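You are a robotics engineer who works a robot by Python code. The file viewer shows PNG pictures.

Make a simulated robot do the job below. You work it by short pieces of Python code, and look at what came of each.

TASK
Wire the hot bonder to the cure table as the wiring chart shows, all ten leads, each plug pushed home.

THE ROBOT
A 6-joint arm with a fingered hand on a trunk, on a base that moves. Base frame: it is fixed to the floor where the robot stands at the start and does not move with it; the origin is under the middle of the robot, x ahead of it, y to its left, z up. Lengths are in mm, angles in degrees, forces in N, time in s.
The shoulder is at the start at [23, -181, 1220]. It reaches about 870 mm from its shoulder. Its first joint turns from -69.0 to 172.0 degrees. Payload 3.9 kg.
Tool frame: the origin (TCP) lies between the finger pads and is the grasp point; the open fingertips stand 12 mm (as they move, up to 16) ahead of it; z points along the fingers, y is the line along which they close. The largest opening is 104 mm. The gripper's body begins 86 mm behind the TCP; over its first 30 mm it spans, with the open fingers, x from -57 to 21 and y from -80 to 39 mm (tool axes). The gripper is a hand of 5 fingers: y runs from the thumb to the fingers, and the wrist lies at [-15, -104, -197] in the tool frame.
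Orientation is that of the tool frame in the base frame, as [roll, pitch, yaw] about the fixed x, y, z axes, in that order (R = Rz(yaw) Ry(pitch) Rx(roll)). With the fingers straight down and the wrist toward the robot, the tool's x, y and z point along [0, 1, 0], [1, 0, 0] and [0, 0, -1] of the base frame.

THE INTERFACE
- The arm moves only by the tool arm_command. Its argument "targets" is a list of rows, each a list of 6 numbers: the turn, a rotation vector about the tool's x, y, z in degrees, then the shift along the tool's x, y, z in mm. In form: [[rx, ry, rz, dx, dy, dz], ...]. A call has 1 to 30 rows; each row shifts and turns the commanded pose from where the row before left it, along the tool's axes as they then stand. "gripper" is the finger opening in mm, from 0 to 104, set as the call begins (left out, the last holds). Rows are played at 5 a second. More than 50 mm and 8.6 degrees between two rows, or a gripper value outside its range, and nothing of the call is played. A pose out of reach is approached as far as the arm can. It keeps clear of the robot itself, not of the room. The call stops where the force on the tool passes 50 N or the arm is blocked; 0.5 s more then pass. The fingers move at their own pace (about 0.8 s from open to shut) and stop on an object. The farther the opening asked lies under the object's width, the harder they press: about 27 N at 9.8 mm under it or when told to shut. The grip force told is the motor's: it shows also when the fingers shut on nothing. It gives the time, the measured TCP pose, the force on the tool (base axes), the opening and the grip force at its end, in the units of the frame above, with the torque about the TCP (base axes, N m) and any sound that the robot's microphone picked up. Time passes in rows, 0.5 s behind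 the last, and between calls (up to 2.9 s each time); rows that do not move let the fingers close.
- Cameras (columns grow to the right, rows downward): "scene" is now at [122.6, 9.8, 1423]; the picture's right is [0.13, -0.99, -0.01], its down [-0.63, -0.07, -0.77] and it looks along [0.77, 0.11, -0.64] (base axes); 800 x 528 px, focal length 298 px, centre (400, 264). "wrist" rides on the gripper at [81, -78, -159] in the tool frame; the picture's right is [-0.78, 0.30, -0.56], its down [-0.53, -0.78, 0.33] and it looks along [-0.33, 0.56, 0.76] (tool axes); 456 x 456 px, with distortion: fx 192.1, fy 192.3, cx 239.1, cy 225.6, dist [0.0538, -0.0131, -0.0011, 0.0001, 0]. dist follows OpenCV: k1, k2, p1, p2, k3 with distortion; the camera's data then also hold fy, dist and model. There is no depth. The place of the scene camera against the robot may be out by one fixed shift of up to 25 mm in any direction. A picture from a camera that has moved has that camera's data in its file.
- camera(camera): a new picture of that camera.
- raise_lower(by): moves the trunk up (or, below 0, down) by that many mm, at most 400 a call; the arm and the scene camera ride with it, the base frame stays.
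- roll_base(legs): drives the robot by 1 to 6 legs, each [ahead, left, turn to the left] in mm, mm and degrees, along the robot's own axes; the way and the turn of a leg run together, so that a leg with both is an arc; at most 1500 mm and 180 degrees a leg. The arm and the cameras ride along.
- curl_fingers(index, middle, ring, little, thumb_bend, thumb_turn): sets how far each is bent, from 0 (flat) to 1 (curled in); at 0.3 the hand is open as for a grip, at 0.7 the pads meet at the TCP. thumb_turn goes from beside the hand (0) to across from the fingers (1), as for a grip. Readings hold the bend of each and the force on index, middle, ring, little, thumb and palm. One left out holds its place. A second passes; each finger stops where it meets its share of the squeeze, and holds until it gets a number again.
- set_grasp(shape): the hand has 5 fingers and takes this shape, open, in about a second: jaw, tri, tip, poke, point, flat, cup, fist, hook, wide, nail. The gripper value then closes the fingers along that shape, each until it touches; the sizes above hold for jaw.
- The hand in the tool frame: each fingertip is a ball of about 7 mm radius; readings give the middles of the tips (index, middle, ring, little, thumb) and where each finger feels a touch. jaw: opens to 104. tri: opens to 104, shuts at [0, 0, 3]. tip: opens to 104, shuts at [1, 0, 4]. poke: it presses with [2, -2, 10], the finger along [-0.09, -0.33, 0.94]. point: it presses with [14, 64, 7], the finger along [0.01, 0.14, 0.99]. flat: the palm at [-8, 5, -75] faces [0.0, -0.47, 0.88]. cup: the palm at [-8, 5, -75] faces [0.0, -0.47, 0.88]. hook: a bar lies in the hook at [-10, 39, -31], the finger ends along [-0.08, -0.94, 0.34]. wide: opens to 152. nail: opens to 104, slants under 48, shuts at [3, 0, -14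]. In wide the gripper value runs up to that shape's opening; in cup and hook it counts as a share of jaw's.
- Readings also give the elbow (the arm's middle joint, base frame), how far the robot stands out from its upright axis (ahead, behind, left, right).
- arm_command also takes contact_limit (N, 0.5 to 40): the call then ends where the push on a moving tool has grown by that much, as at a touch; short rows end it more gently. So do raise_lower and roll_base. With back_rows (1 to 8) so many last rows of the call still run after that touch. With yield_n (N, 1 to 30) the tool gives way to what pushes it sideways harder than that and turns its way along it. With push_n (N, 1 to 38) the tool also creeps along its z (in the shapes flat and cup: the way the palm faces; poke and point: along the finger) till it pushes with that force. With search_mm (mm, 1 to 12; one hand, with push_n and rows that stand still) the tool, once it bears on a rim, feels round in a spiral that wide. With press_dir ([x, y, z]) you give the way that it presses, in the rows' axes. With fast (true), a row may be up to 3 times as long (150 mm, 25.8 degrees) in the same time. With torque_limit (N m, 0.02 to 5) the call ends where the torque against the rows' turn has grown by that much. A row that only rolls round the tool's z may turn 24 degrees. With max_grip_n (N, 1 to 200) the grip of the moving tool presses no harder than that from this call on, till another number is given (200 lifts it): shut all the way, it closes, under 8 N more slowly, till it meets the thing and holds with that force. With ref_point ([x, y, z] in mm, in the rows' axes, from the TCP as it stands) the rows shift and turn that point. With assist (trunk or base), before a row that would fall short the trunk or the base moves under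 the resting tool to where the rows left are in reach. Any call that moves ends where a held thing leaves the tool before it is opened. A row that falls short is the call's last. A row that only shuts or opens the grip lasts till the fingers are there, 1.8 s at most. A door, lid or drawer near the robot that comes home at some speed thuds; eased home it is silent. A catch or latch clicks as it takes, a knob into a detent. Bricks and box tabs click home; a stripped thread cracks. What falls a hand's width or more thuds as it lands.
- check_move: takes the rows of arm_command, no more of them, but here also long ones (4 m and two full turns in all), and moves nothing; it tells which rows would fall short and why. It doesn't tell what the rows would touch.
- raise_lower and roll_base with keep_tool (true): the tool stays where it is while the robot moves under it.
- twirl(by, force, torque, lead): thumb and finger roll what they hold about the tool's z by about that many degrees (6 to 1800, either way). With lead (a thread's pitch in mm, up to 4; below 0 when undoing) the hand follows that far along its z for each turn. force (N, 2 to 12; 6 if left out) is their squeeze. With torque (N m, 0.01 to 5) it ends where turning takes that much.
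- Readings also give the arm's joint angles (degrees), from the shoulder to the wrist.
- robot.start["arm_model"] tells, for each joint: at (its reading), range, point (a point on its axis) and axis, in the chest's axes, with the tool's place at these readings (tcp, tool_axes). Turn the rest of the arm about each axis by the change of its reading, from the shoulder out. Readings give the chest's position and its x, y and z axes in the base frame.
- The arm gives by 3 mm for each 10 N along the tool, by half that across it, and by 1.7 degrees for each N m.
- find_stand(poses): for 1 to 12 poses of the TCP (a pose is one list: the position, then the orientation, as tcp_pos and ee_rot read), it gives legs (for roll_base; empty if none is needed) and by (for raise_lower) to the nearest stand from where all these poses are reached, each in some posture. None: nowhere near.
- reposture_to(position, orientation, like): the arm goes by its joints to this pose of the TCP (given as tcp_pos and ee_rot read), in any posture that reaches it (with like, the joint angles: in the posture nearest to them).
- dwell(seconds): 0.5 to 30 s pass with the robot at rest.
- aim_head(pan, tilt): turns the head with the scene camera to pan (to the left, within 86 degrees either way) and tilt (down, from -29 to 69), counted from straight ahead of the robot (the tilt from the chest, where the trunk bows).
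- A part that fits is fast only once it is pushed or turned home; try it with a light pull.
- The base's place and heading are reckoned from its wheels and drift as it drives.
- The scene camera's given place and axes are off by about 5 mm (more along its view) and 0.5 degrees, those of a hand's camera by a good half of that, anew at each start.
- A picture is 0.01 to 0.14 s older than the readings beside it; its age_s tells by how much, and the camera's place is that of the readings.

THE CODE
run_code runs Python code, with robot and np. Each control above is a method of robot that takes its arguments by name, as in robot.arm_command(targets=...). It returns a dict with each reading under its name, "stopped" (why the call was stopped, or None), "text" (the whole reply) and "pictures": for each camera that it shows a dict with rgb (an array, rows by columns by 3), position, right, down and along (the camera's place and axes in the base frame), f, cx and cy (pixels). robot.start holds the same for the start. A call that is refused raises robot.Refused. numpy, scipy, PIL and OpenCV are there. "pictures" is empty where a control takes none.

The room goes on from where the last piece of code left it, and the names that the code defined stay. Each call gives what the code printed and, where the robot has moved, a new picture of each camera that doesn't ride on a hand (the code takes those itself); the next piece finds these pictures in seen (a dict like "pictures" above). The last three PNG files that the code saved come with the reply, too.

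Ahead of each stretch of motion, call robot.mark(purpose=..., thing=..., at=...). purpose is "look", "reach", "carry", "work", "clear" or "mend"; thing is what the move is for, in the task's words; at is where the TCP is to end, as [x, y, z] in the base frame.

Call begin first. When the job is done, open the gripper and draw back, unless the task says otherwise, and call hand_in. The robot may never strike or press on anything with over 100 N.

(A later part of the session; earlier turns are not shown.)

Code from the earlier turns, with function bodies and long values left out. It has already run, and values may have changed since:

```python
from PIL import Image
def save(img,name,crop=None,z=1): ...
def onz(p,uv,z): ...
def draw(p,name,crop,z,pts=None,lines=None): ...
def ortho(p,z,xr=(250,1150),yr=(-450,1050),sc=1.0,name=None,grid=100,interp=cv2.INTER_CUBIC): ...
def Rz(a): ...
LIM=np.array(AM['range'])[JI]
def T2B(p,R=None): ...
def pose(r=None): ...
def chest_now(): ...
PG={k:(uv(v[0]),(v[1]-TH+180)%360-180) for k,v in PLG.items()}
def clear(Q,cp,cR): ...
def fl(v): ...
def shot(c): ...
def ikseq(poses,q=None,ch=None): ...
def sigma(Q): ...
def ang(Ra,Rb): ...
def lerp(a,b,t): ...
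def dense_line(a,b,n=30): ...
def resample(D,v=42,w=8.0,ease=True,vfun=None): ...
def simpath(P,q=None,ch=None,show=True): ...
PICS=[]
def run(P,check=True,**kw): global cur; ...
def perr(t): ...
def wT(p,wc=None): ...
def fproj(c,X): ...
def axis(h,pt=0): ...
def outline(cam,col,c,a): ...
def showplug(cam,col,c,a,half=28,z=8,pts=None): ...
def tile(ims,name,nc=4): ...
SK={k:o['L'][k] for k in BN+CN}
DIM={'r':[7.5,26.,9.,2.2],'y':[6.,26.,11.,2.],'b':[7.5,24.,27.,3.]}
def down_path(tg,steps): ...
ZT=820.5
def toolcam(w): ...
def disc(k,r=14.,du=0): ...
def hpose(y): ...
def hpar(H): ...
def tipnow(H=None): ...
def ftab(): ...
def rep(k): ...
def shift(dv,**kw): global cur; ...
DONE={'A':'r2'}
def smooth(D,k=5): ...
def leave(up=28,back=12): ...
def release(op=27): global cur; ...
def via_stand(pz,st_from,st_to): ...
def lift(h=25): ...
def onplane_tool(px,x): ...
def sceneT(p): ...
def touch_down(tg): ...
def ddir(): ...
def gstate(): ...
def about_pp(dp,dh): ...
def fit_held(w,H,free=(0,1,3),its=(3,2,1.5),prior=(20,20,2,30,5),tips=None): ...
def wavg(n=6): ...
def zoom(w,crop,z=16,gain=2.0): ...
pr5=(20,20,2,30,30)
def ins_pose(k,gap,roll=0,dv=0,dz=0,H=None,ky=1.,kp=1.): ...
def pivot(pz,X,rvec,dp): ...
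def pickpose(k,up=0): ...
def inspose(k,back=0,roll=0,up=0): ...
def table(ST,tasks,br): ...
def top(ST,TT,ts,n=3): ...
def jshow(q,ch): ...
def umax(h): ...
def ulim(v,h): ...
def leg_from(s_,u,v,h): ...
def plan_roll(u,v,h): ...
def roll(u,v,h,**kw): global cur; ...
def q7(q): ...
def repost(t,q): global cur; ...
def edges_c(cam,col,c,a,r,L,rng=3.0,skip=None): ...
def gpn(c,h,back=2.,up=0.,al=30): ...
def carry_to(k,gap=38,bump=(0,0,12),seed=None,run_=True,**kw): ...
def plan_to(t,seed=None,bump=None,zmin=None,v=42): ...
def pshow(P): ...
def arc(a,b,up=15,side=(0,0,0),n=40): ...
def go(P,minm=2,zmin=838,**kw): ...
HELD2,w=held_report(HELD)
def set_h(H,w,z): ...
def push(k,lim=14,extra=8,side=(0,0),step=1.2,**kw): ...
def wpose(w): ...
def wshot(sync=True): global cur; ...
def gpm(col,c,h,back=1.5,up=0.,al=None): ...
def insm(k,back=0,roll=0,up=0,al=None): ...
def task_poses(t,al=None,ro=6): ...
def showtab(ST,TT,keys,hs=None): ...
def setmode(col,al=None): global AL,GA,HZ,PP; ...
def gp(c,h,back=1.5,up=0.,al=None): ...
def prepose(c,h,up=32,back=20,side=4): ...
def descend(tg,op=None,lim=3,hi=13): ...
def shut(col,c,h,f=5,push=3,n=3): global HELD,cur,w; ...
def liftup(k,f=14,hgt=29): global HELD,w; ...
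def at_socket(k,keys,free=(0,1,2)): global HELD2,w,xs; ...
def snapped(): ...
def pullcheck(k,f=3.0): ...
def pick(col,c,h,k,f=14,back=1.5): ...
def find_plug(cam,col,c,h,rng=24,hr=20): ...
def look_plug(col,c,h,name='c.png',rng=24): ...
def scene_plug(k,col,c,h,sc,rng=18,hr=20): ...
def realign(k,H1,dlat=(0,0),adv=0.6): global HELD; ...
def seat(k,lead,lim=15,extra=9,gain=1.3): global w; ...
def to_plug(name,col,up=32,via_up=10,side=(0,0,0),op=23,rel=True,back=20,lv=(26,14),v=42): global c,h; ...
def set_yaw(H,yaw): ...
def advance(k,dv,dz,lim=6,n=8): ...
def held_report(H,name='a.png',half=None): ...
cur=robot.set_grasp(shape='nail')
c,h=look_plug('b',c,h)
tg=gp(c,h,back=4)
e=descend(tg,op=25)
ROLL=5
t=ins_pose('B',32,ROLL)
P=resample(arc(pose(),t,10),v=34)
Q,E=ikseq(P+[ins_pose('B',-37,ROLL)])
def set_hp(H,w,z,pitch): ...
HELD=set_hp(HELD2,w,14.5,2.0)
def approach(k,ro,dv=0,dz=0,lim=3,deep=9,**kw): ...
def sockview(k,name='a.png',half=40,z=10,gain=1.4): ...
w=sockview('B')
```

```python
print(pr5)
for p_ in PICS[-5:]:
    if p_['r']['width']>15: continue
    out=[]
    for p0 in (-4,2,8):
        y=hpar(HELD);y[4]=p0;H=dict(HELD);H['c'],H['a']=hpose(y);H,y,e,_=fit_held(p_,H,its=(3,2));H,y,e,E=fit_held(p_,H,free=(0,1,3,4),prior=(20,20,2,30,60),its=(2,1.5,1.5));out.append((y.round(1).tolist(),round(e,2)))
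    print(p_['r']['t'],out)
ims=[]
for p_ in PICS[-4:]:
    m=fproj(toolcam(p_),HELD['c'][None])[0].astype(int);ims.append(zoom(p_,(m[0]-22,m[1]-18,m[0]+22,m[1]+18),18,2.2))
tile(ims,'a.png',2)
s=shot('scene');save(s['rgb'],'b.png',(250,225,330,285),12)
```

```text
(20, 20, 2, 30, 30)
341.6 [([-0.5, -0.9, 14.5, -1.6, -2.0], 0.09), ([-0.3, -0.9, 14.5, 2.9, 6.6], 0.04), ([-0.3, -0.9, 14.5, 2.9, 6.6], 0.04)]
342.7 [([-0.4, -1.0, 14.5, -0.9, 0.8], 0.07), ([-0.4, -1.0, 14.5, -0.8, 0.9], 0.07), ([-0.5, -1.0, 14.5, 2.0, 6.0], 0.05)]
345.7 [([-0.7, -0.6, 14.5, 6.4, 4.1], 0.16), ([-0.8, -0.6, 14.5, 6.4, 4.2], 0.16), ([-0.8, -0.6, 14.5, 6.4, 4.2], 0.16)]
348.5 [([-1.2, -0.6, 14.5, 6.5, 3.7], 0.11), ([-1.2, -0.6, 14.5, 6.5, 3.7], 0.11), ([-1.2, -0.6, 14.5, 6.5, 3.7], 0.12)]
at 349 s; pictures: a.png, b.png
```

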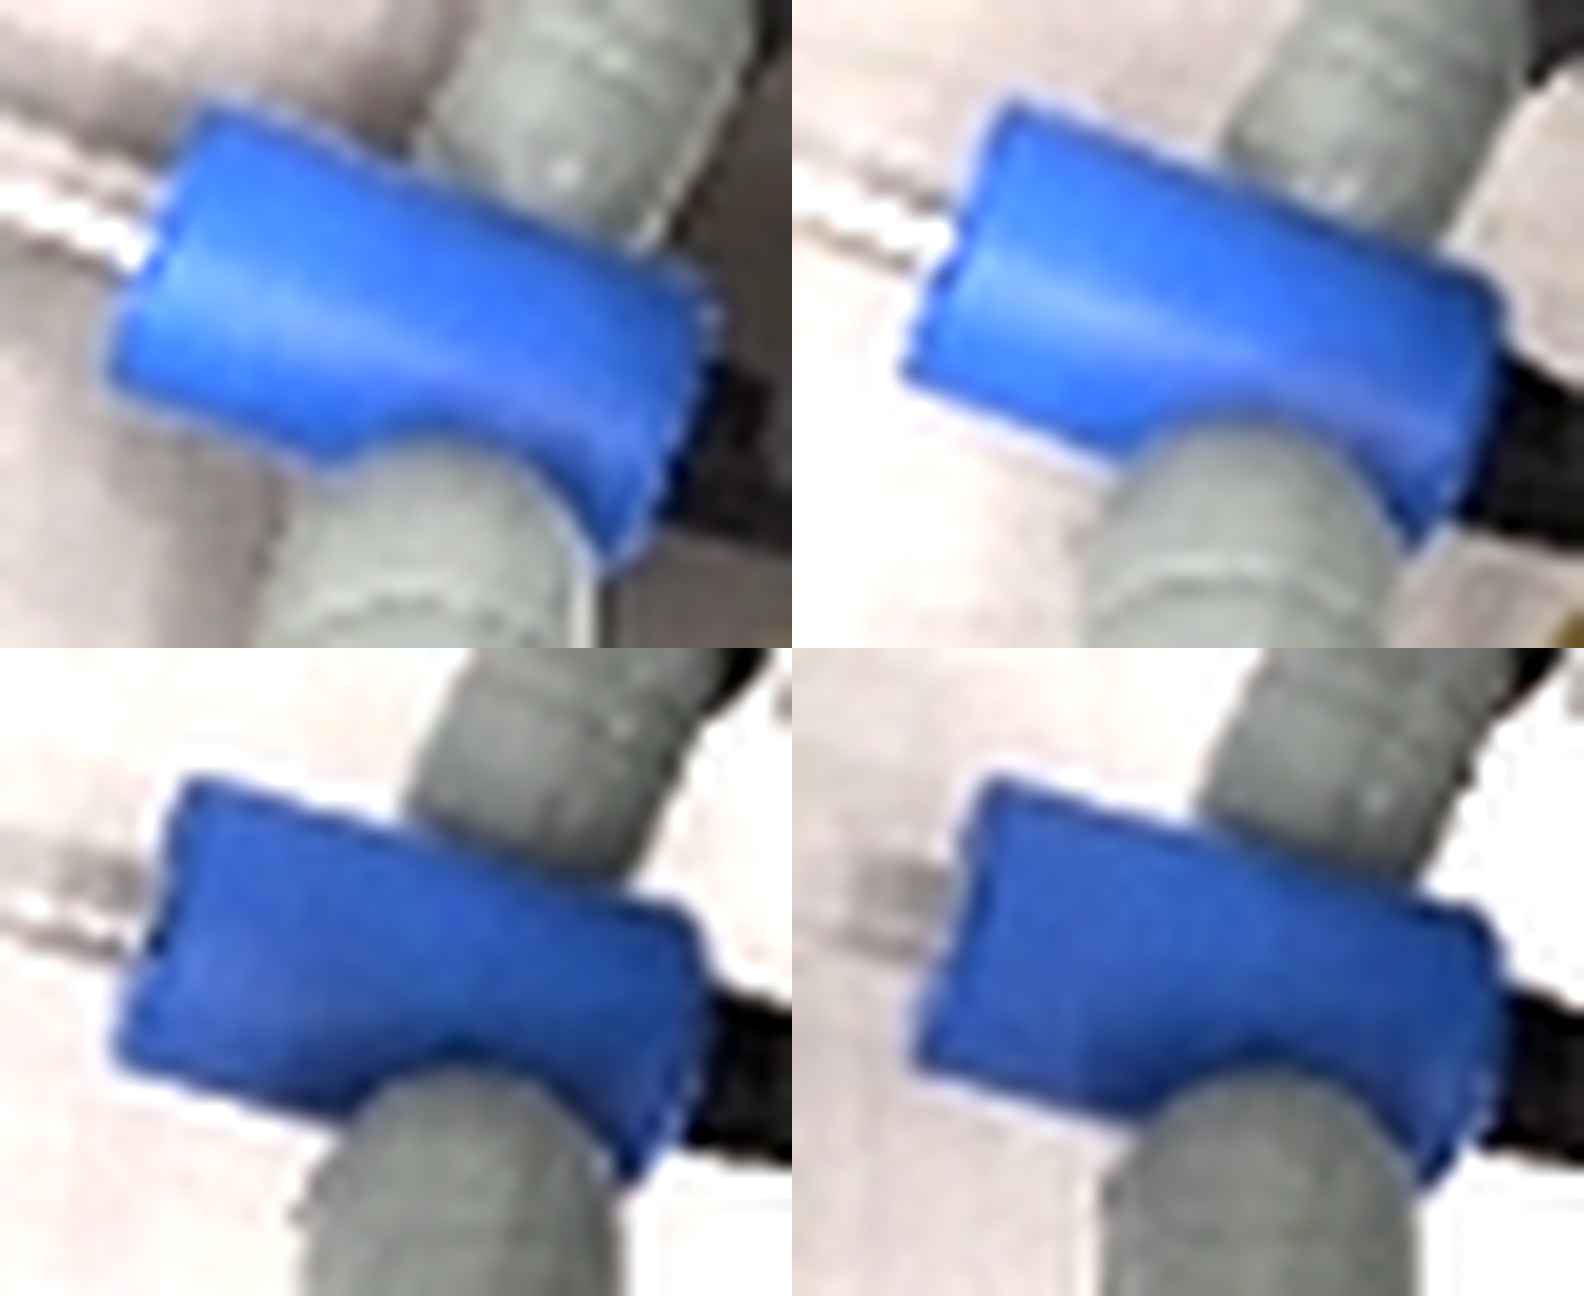

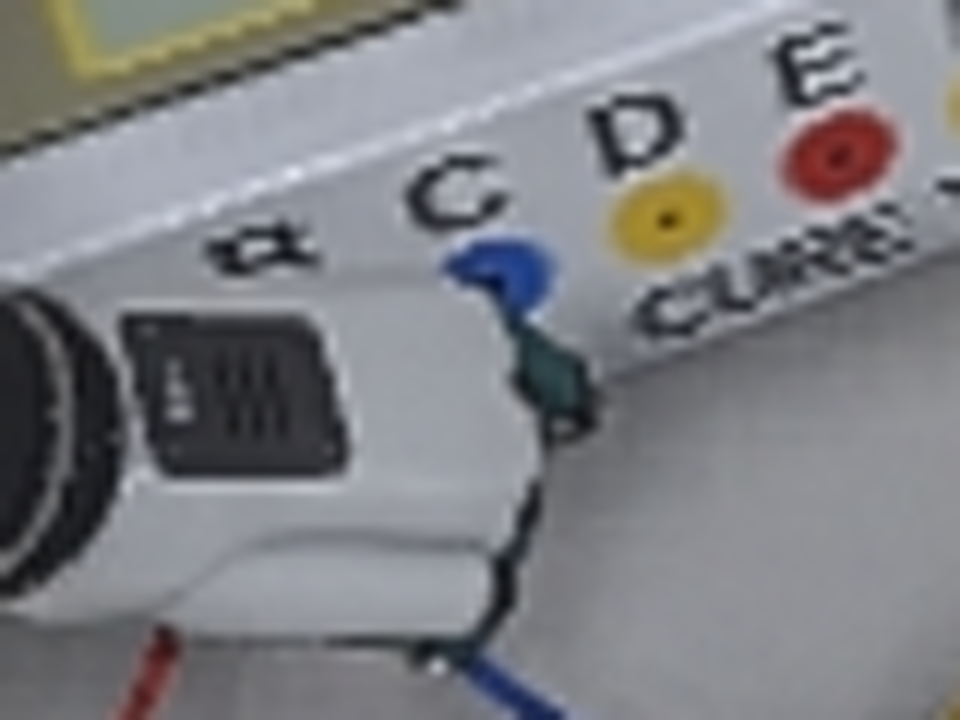

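```python
HELD=set_hp(HELD,w,14.5,5.5);print((tipnow()-SK['B']).round(1))
def retry(k,ro,dv=0,dz=0,lim=3,deep=9,**kw):
    a=pose();t=ins_pose(k,1.5,ro,dv,dz,**kw);m=lerp(a,t,0.45);P=[(m[0]+[-1.2,0,0],m[1]),t]
    P+=[ins_pose(k,g,ro,dv,dz,**kw) for g in list(np.arange(0.3,-min(deep,7)-0.1,-1.4))+list(np.arange(-9,-deep-0.1,-2.5))]
    Q,inf=simpath(P,show=False);assert min(inf['margin'])>1 and inf['err']<0.6 and inf['clear']>3,inf
    run(P,contact_limit=lim);rep(k)
retry('B',ROLL,dv=-0.3,dz=0.3,lim=4,deep=24);gstate();w=sockview('B')
```

```text
held [-1.2 -0.6 14.5  7.2  5.5]
[0.1 1.7 4.2]
Traceback (most recent call last):
  File "code148", line 8, in <module>
    retry('B',ROLL,dv=-0.3,dz=0.3,lim=4,deep=24);gstate();w=sockview('B')
    ~~~~~^^^^^^^^^^^^^^^^^^^^^^^^^^^^^^^^^^^^^^^
  File "code148", line 6, in retry
    Q,inf=simpath(P,show=False);assert min(inf['margin'])>1 and inf['err']<0.6 and inf['clear']>3,inf
                                       ^^^^^^^^^^^^^^^^^^^^^^^^^^^^^^^^^^^^^^^^^^^^^^^^^^^^^^^^^^
AssertionError: {'n': 15, 'err': np.float64(7.4), 'margin': [105.0, 21.0, -3.0, 125.0, 29.0, 27.0], 'clear': 35, 'sigma': 4, 'step': 11, 'zmin': 851, 'qend': [60.0, -1.0, 9.0, -38.0, -77.0, 141.0]}
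at 349 s; pictures: none, as the robot has not moved
```

```python
def reach(k,ros=(0,5,10,15,20,25),**kw):
    pl=DIM[HELD['col']][2]
    for ro in ros:
        Q,E=ikseq([ins_pose(k,2,ro,**kw),ins_pose(k,-pl,ro,**kw),ins_pose(k,-pl-9,ro,**kw)]);print(ro,Q[2].round().tolist(),'m',np.minimum(Q-LIM[:,0],LIM[:,1]-Q).min().round(),'E',E.round(1),'cl',clear(Q,*chest_now()).round(),'sg',sigma(Q).round())
reach('B')
```

```text
0 [53.0, -1.0, 22.0, -40.0, -84.0, 137.0] m 20.0 E [ 0.  18.8 26.4] cl [40. 46. 46.] sg [30. 30. 30.]
5 [73.0, 0.0, -19.0, -39.0, -65.0, 150.0] m -21.0 E [ 0.   9.2 17.8] cl [53. 45. 45.] sg [44. 31. 32.]
10 [62.0, 1.0, 7.0, -33.0, -73.0, 140.0] m 5.0 E [ 0.   1.  20.3] cl [55. 29. 29.] sg [55.  9.  4.]
15 [64.0, 2.0, 4.0, -29.0, -69.0, 139.0] m 2.0 E [0.  0.  3.3] cl [56. 29. 24.] sg [63. 27.  2.]
20 [57.0, 3.0, 21.0, -22.0, -76.0, 133.0] m 19.0 E [0. 0. 0.] cl [57. 31. 24.] sg [70. 40. 25.]
25 [53.0, 5.0, 29.0, -16.0, -78.0, 130.0] m 26.0 E [0. 0. 0.] cl [57. 31. 25.] sg [76. 49. 37.]
at 349 s; pictures: none, as the robot has not moved
```

```python
def retry(k,ro,dv=0,dz=0,lim=3,deep=9,gap=2.0,**kw):
    a=pose();t=ins_pose(k,gap,ro,dv,dz,**kw);X0=tipnow();X1=SK[k]+[-gap,dv,dz];tl=HELD['c']+HELD['a']*(DIM[HELD['col']][1]/2+DIM[HELD['col']][2])
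    n=max(2,int(np.ceil(ang(a[1],t[1])/4.5)));P=[]
    for i in range(1,n+1):
        R=lerp(a,t,i/n)[1];X=X0+(X1-X0)*i/n;X[0]=min(X[0],X1[0]);P.append((X-R@tl,R))
    P2=[ins_pose(k,g,ro,dv,dz,**kw) for g in list(np.arange(0.5,-min(deep,7)-0.1,-1.4))+list(np.arange(-9,-deep-0.1,-2.5))]
    Q,inf=simpath(P+P2,show=False);assert min(inf['margin'])>1 and inf['err']<0.6 and inf['clear']>3,inf
    run(P+P2,contact_limit=lim);rep(k)
ROLL=20;retry('B',ROLL,dv=0,dz=0.3,lim=4,deep=24,gap=3);gstate();w=sockview('B')
```

```text
STOP stopped in row 15: the force on the tool changed by as much as was asked; the commanded pose now lies on the row's line, as far along as the tool got
tip-socket [13.7  0.6  0.1] F [ 2.6 -0.2 -0.3] w 10.1 touch [[4.8, 8.3, -13.7], [2.4, -5.8, -14.3]] ["stopped in row 15: the force on the tool changed by as much as was asked; the commanded pose now lies on the row's line, as far along as the tool got"]
t 352.0 z 851.6 w 10.1 grip 20.5 [17.9, 0.0, 0.0, 0.0, 17.6, 0.0] tips [3.8, 12.4, -14.1] [2.2, -11.0, -16.3] touch [[4.8, 8.3, -13.7], None, None, None, [2.4, -5.8, -14.3]] F [ 2.6 -0.2 -0.3] stopped in row 15: the force on the tool changed by as much as was asked; the commanded pose now lies on the row's line, as far along as the tool got
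tip-socket (picture) [13.   0.3 -0.8]
at 352 s; pictures: scene, a.png
```

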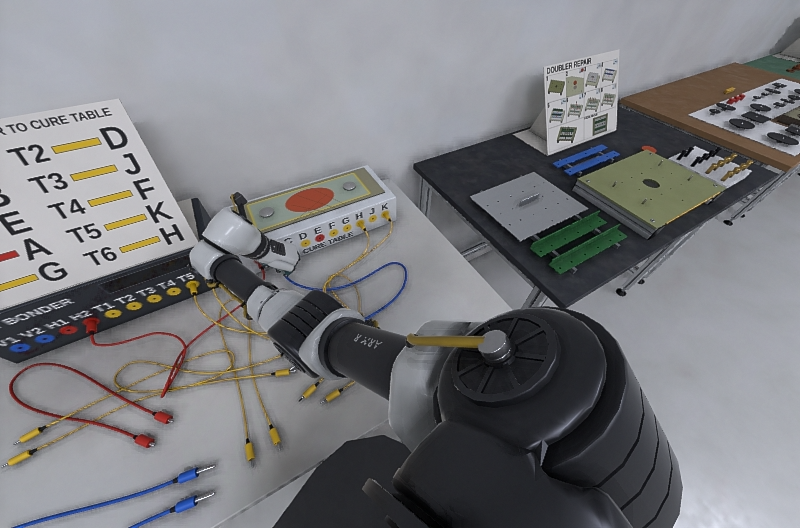

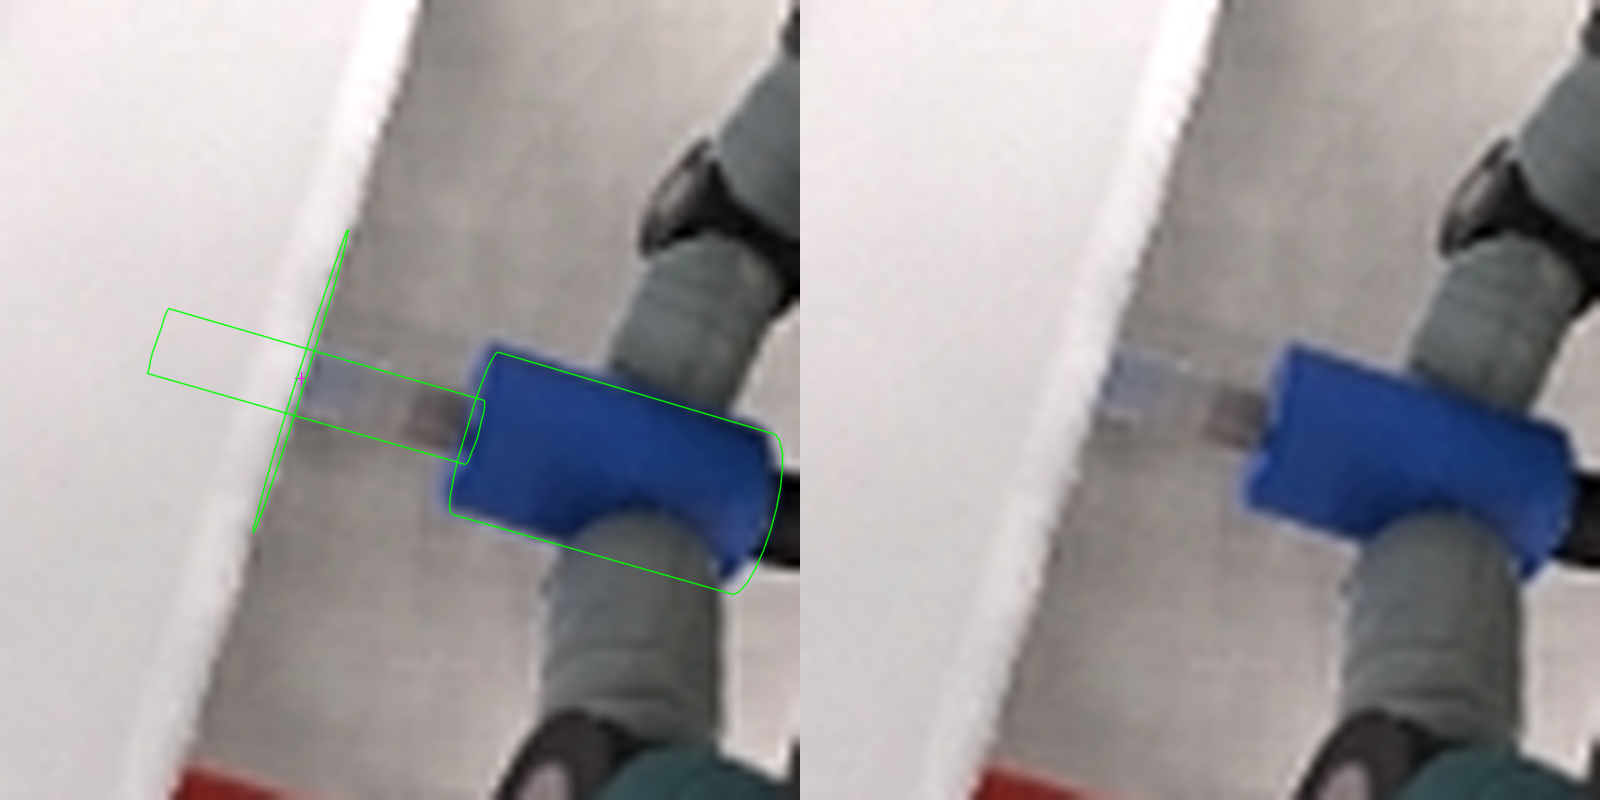

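```python
def seat(k,lead,lim=15,extra=9,gain=1.3,step=1.2):
    global w
    F=ftab();push(k,lim=lim,extra=extra,step=step,side=(np.clip(F[1]*0.6,-1.5,1.5),np.clip(F[2]*0.6,-1.5,1.5)));gstate();sn=snapped()
    if sn:
        ok=pullcheck(k)
        if ok: DONE[k]=lead
        print('holds',ok)
    w=sockview(k,gain=gain);return k in DONE
seat('B','bR',lim=18,extra=10,step=1.8)
```

```text
tip-socket [32.2  0.  -0.3] F [-17.   -1.2   1.9] w 10.9 touch [[3.7, 9.4, -15.3], [2.4, -6.2, -15.7]] ['heard: snap']
t 355.3 z 851.5 w 10.9 grip 20.3 [19.5, 0.0, 0.1, 0.0, 20.2, 0.0] tips [4.0, 11.7, -15.0] [1.0, -11.2, -16.0] touch [[3.7, 9.4, -15.3], None, None, None, [2.4, -6.2, -15.7]] F [-17.   -1.2   1.9] None
pull: from 17.0 to 3.9 moved -1.7 of 12.7
tip-socket [30.5  1.3  0.6] F [ 3.9  0.  -0.8] w 10.0 touch [[4.2, 8.1, -14.3], [3.7, -5.9, -14.1]] []
holds True
tip-socket (picture) [29.3  0.2  0.8]
at 357 s; pictures: scene, a.png
```

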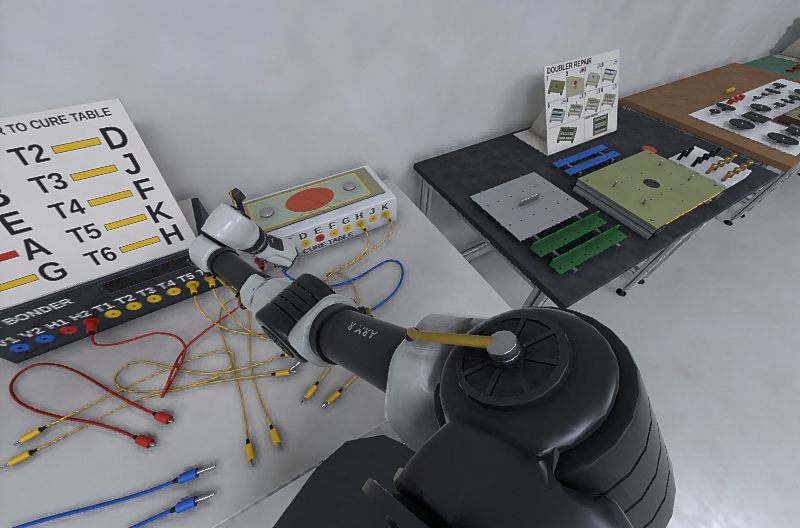

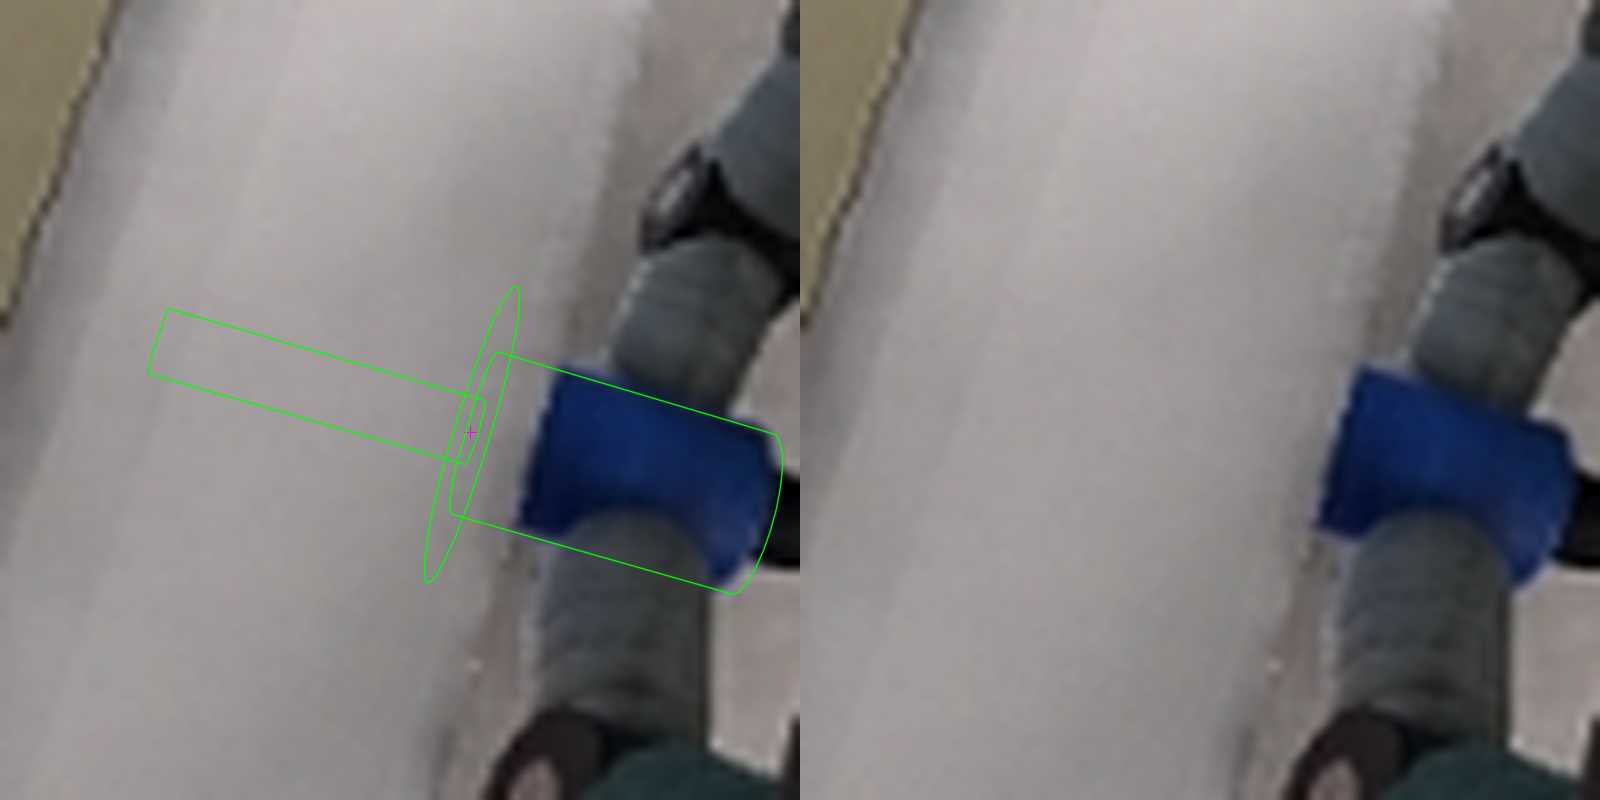

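```python
save(w['rgb'],'a.png',z=2);s=shot('scene');sc=sceneT(s);save(s['rgb'],'b.png',(240,240,440,430),5)
```

```text
at 357 s; pictures: a.png, b.png
```

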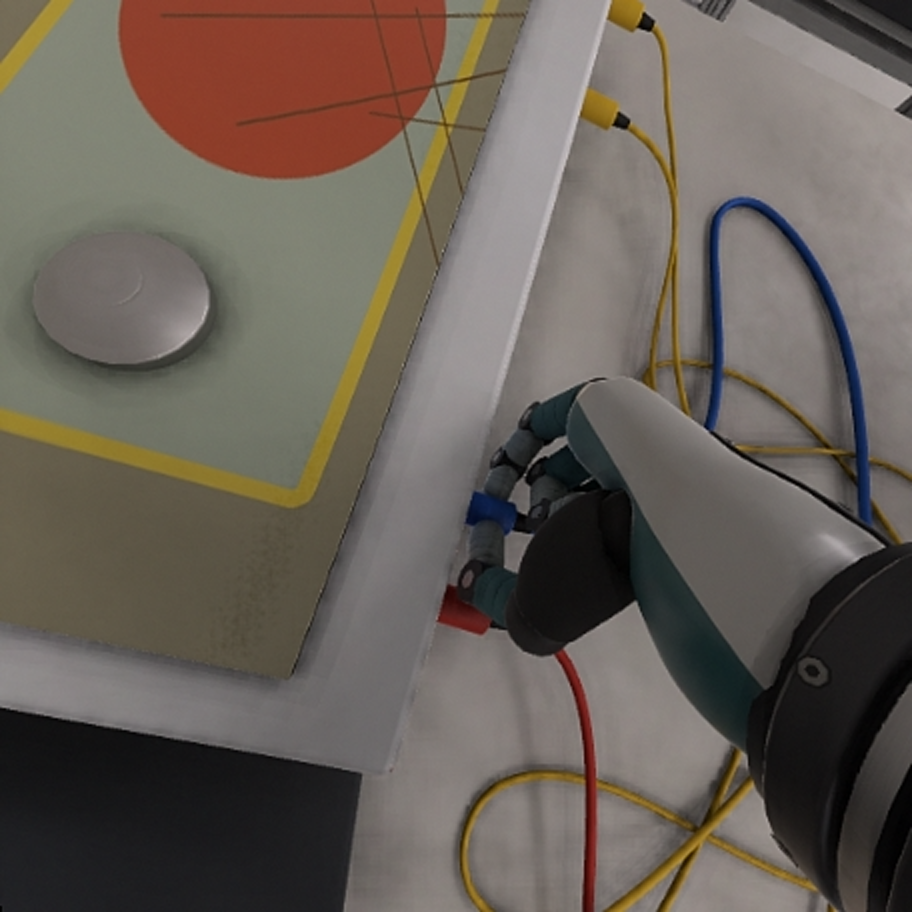

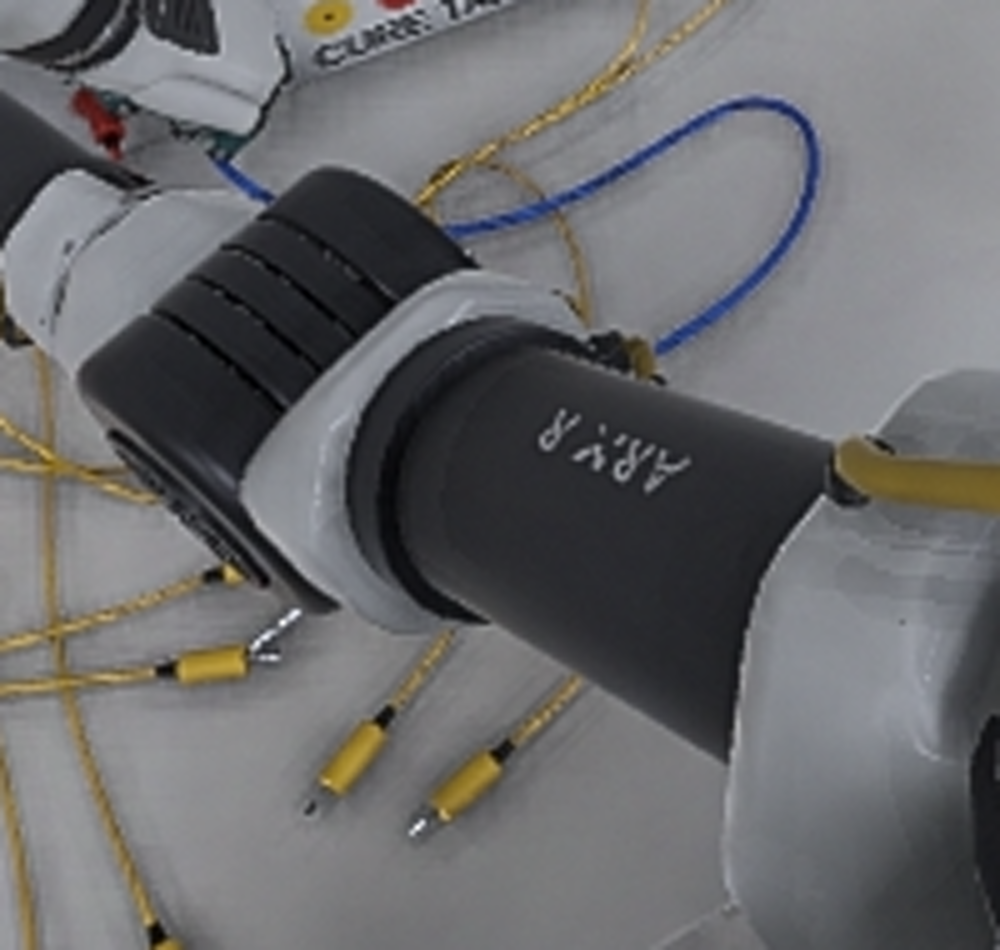

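```python
off=np.array([4.5,3,0])
p0=onz(sc,(240+255/5-.5,240+648/5-.5),ZT+7)+off;p1=onz(sc,(240+298/5-.5,240+612/5-.5),ZT+7)+off;hh=np.degrees(np.arctan2(*(p0-p1)[[1,0]]));print(p0,p1,hh)
PG['bR2']=(p0-43*axis(hh),hh);print(PG['bR2'])
for k,px,h_ in(('yd1',(352,758),120),('yd2',(467,783),110),('yb2',(212,664),-110)):
    c_=onz(sc,(240+px[0]/5-.5,240+px[1]/5-.5),ZT+6);c_,h_=scene_plug(k,'y',c_,h_,sc,8,30);PG[k]=(c_+off,h_)
for al in(25,28):
  setmode('b',al);c,h=PG['bR2'];Q,E=ikseq(dense_line(pose(),prepose(c,h,up=60),12)+[gp(c,h)]);print(al,Q[-2:].round(),E.max(),sigma(Q).round(),clear(Q,*chest_now()).round())
ortho(sc,ZT+5,(380,900),(-400,250),2,'a.png');
```

```text
[548.91 106.28 827.5 ] [554.97  85.17 827.5 ] 106.02469632775166
(array([560.78,  64.95, 827.5 ]), np.float64(106.02469632775166))
yd1 [479.8  82.1 826.8] 117.1 0.17 1.0
yd2 [446.2  46.  826.8] 103.5 0.18 0.98
yb2 [546.5 120.4 826.8] -111.5 0.17 0.97
25 [[-18.  21. 128.  26. -64.  30.]
 [-16.  11. 118.  23. -58.  20.]] 0.034886825772289236 [ 41.  81. 102. 108. 104. 100.  95.  90.  84.  78.  72.  67.  82.] [ 31.  57.  84. 100.  98.  92.  88.  88.  91.  99. 103. 105.  45.]
28 [[-19.  24. 127.  30. -60.  32.]
 [-17.  14. 117.  27. -56.  21.]] 0.03872571275430091 [ 41.  81. 103. 108. 104.  99.  94.  89.  84.  78.  72.  68.  81.] [ 31.  57.  85. 100.  97.  92.  88.  88.  92.  99. 100. 101.  41.]
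at 357 s; pictures: a.png
```

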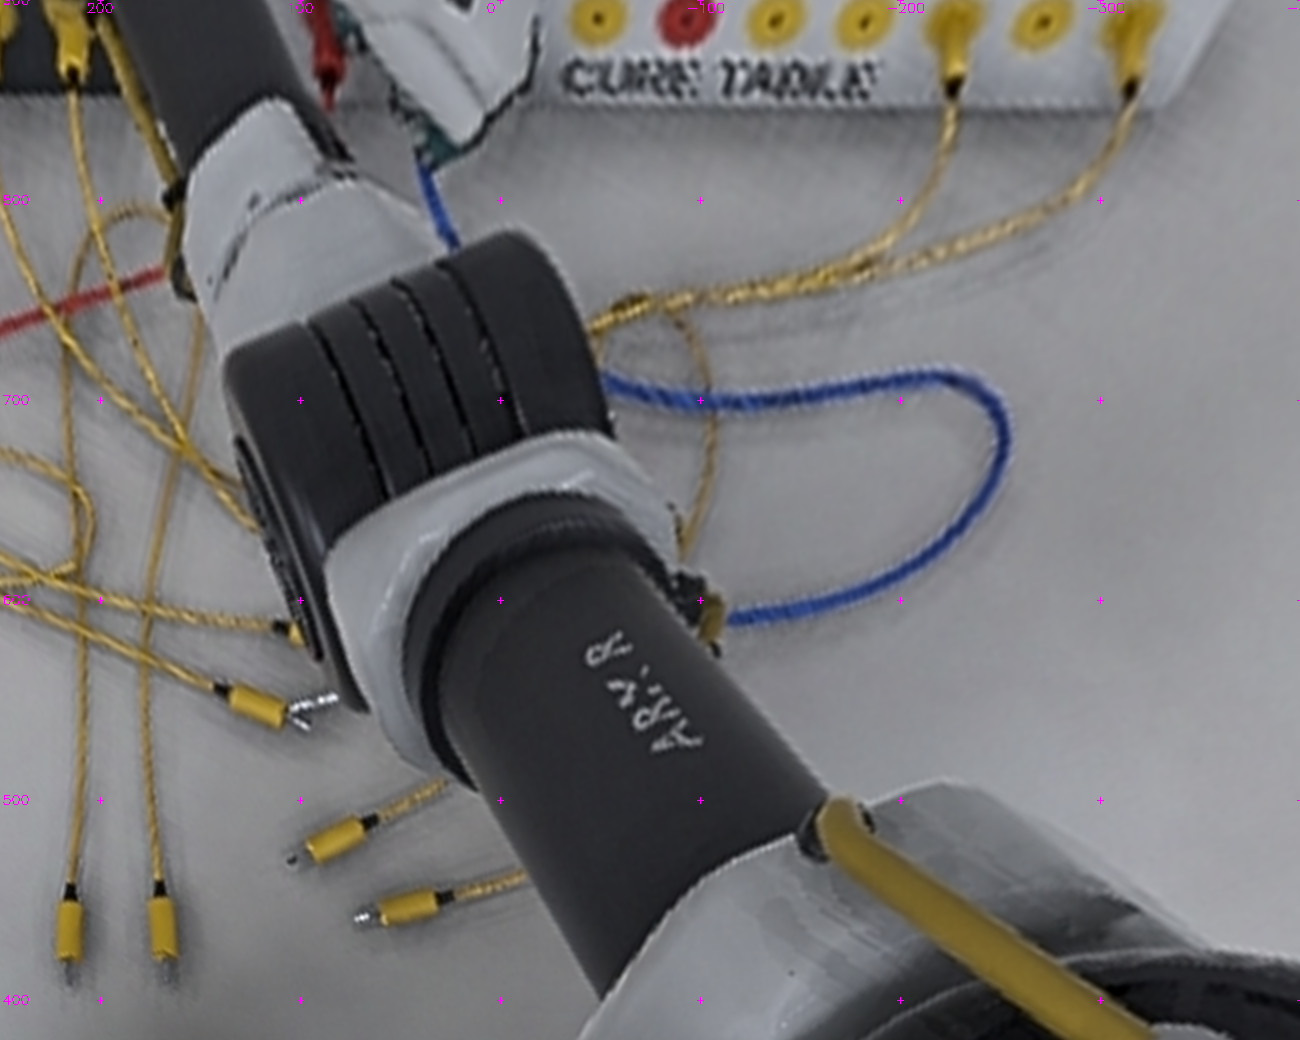

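```python
setmode('b',26)
def to_plug(name,col,up=32,via_up=10,side=(0,0,0),op=23,rel=True,back=20,lv=(26,14),v=42,look=True,rng=24):
    global c,h
    c,h=PG[name];t=prepose(c,h,up=up,back=back)
    D,a,qa=leave(*lv);P=resample(smooth(D+arc(a,t,via_up,side)[1:],6),v=v);Q,inf=simpath(P+[gp(c,h)],show=False);assert min(inf['margin'])>2 and inf['err']<0.6 and inf['clear']>3,inf
    if rel: release(op)
    robot.mark(purpose='reach',thing={'y':'yellow','r':'red','b':'blue'}[col]+' lead plug',at=fl(T2B(gp(c,h)[0])))
    D,a,qa=leave(*lv);P=resample(smooth(D+arc(a,t,via_up,side)[1:],6),v=v);pshow(P);assert go(P)
    if look: c,h=look_plug(col,c,h,rng=rng)
to_plug('bR2','b',up=42,via_up=22,op=24,lv=(26,18),back=22)
```

```text
[[826, 45, 884], [807, 45, 895], [789, 44, 898], [772, 44, 901], [754, 44, 902], [737, 44, 904], [720, 43, 904], [702, 43, 904], [685, 43, 902], [668, 43, 900], [650, 43, 896], [633, 43, 892], [615, 43, 887], [598, 43, 882], [581, 43, 876], [568, 43, 871], [563, 43, 870]]
{'n': 17, 'err': np.float64(0.0), 'margin': [47.0, 25.0, 19.0, 136.0, 23.0, 43.0], 'clear': 54, 'sigma': 62, 'step': 15, 'zmin': 855, 'qend': [-19.0, 21.0, 125.0, 28.0, -60.0, 29.0]}
plug [563.4  66.6 828.1] 105.8 res 0.1 frac 1.0 moved [2.6 1.7]
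at 364 s; pictures: scene, c.png
```

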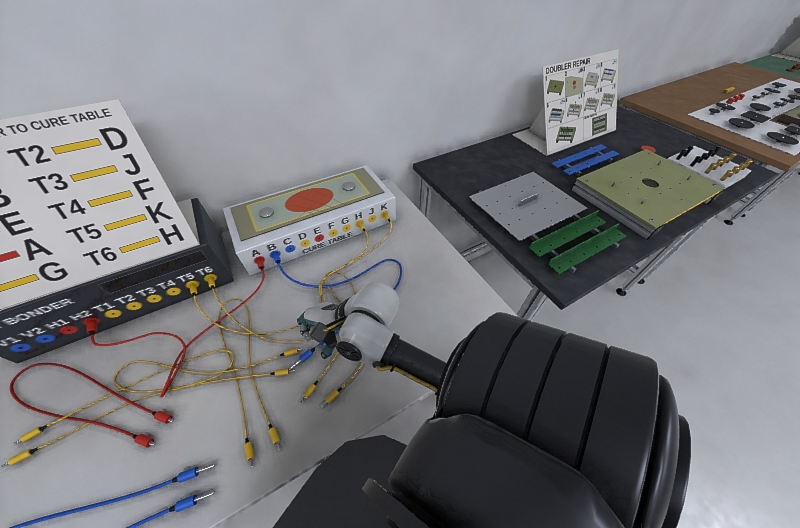

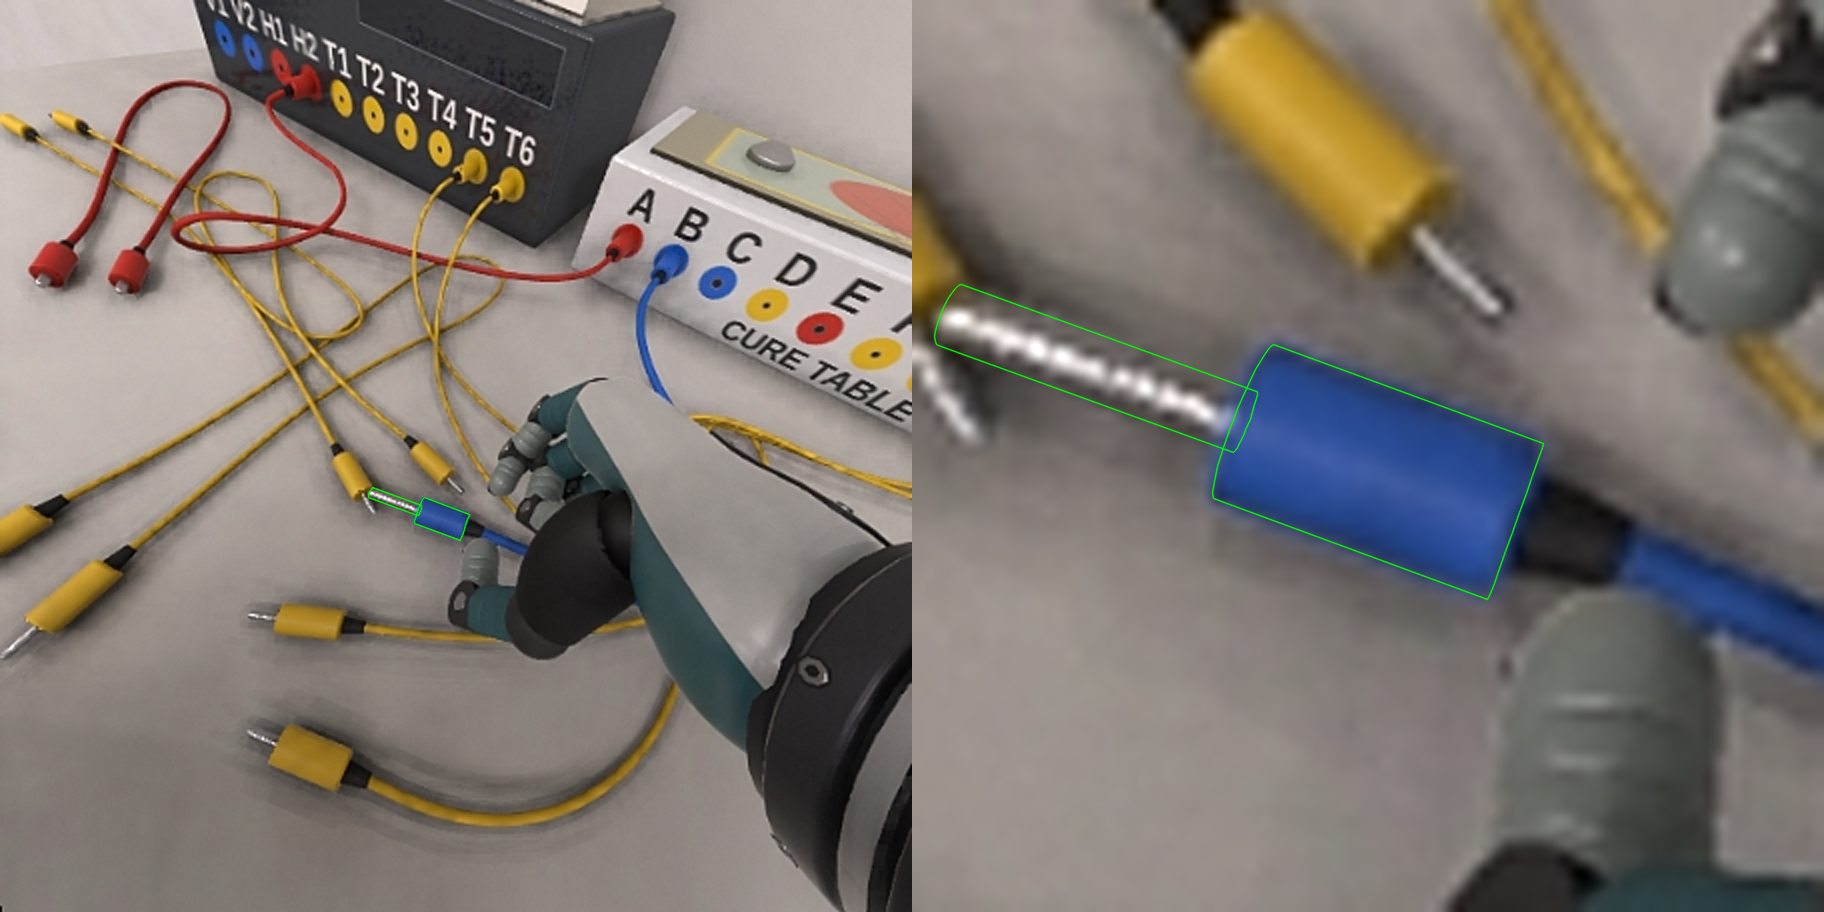

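```python
cam=wT(PICS[-1]);m=fproj(cam,c[None])[0];x0,y0=int(m[0]-38),int(m[1]-38)
for zx,zy,z in((1505,315,826.8),(1415,230,826.8),(1660,245,823),(1820,420,823)):
    X=onz(cam,(x0+(zx-912)/12-.5,y0+zy/12-.5),z);print((Rz(h).T@(X-c)).round(1),end=' ')
for k in('yb1','yb2','yd1','yd2'): r_=find_plug(cam,'y',*PG[k],rng=12);print(k,r_[0].round(1),round(r_[1],1),round(r_[2],2));PG[k]=r_[:2]
tg=gp(c,h,back=7);t1=gp(c,h,back=13);a=pose();mid=(gp(c,h,back=15)[0]+[0,0,14],tg[1])
P=resample(dense_line(a,mid,10),v=12,ease=False)+[gp(c,h,back=14.5,up=8),gp(c,h,back=13.5,up=4),gp(c,h,back=11.5,up=2.2),gp(c,h,back=9,up=1.8)]+down_path(tg,[1.6,0.6,-0.6,-1.8,-3])
Q,inf=simpath(P);run(P,contact_limit=3,gripper=20);gstate();print(perr(tg))
w=wshot();tile([showplug(wT(w),'b',c,axis(h),38,12)],'a.png',1)
```

```text
[ -5.6 -20.5  -1.3] [  5.9 -26.1  -1.3] [-17.8 -36.4  -5.1] [-38.7 -23.5  -5.1] yb1 [589.5  93.4 826.8] -100.9 0.17
yb2 [553.8 123.2 826.8] -111.5 0.17
yd1 [487.2  84.4 826.8] 118.3 0.18
yd2 [453.8  47.9 826.8] 104.8 0.05
{'n': 12, 'err': np.float64(0.0), 'margin': [48.0, 36.0, 21.0, 137.0, 56.0, 145.0], 'clear': 41, 'sigma': 75, 'step': 2, 'zmin': 810, 'qend': [-16.0, 13.0, 117.0, 25.0, -57.0, 21.0]}
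STOP stopped in row 10: the force on the tool changed by as much as was asked; the commanded pose now lies on the row's line, as far along as the tool got
t 366.9 z 813.4 w 20.3 grip 0.1 [0.1, 0.1, 0.0, 0.0, 1.9, 0.1] tips [3.1, 16.5, -13.6] [2.3, -18.3, -15.5] touch [None, None, None, None, [-2.2, -20.3, -7.7]] F [-0.  -0.6  2.4] stopped in row 10: the force on the tool changed by as much as was asked; the commanded pose now lies on the row's line, as far along as the tool got
(array([ 0.8, -0.8,  0.2]), array([-0. ,  0. ,  0.2]))
at 367 s; pictures: scene, a.png
```

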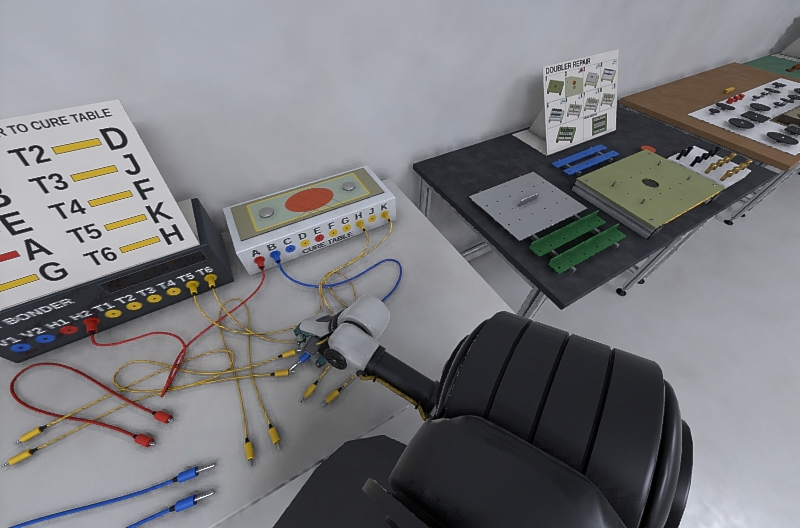

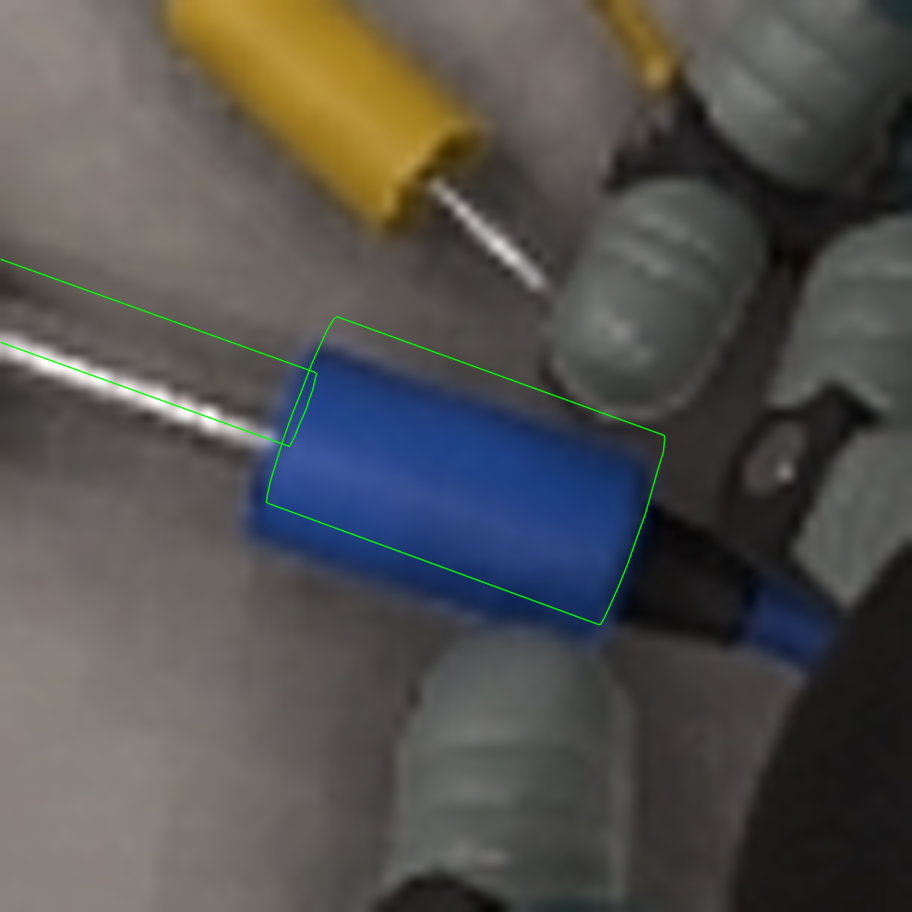

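```python
c,h=look_plug('b',c,h,rng=6)
shut('b',c,h)
if cur['gripper_force']>3.5 and cur['width']>5: liftup('V2',f=22)
```

```text
plug [560.4  66.4 828.1] 107.0 res 0.1 frac 0.99 moved [-2.9 -0.2]
t 368.8 z 813.8 w 11.9 grip 5.4 [6.3, 0.0, 0.1, 0.0, 5.8, 0.1] tips [3.8, 11.3, -13.9] [3.6, -14.0, -15.9] touch [[1.4, 8.8, -11.8], None, None, None, [2.9, -8.6, -14.5]] F [ 0.3 -0.8  2.6] None
expected [ 5.   2.4 14.3  1.1 -0. ]
held [ 4.8  0.6 14.3  2.  -0. ] 0.07 | pitch free [ 4.7  0.6 14.3  1.5 -1.1] 0.06 | contacts mid [-3.8 -0.1 12.8]
t 370.0 z 841.7 w 9.5 grip 9.7 [8.3, 0.0, 0.0, 0.0, 8.4, 0.0] tips [2.9, 12.0, -12.7] [3.4, -12.9, -15.6] touch [[3.5, 6.3, -13.6], None, None, None, [2.9, -7.9, -16.3]] F [ 0.2 -0.   0.1] None
held [ 4.9  0.8 14.3  1.2 -0. ] 0.1 | pitch free [ 5.   0.8 14.3  2.   1.5] 0.1 | contacts mid [-3.7  0.8 14.8]
at 370 s; pictures: scene, c.png, b.png, a.png
```

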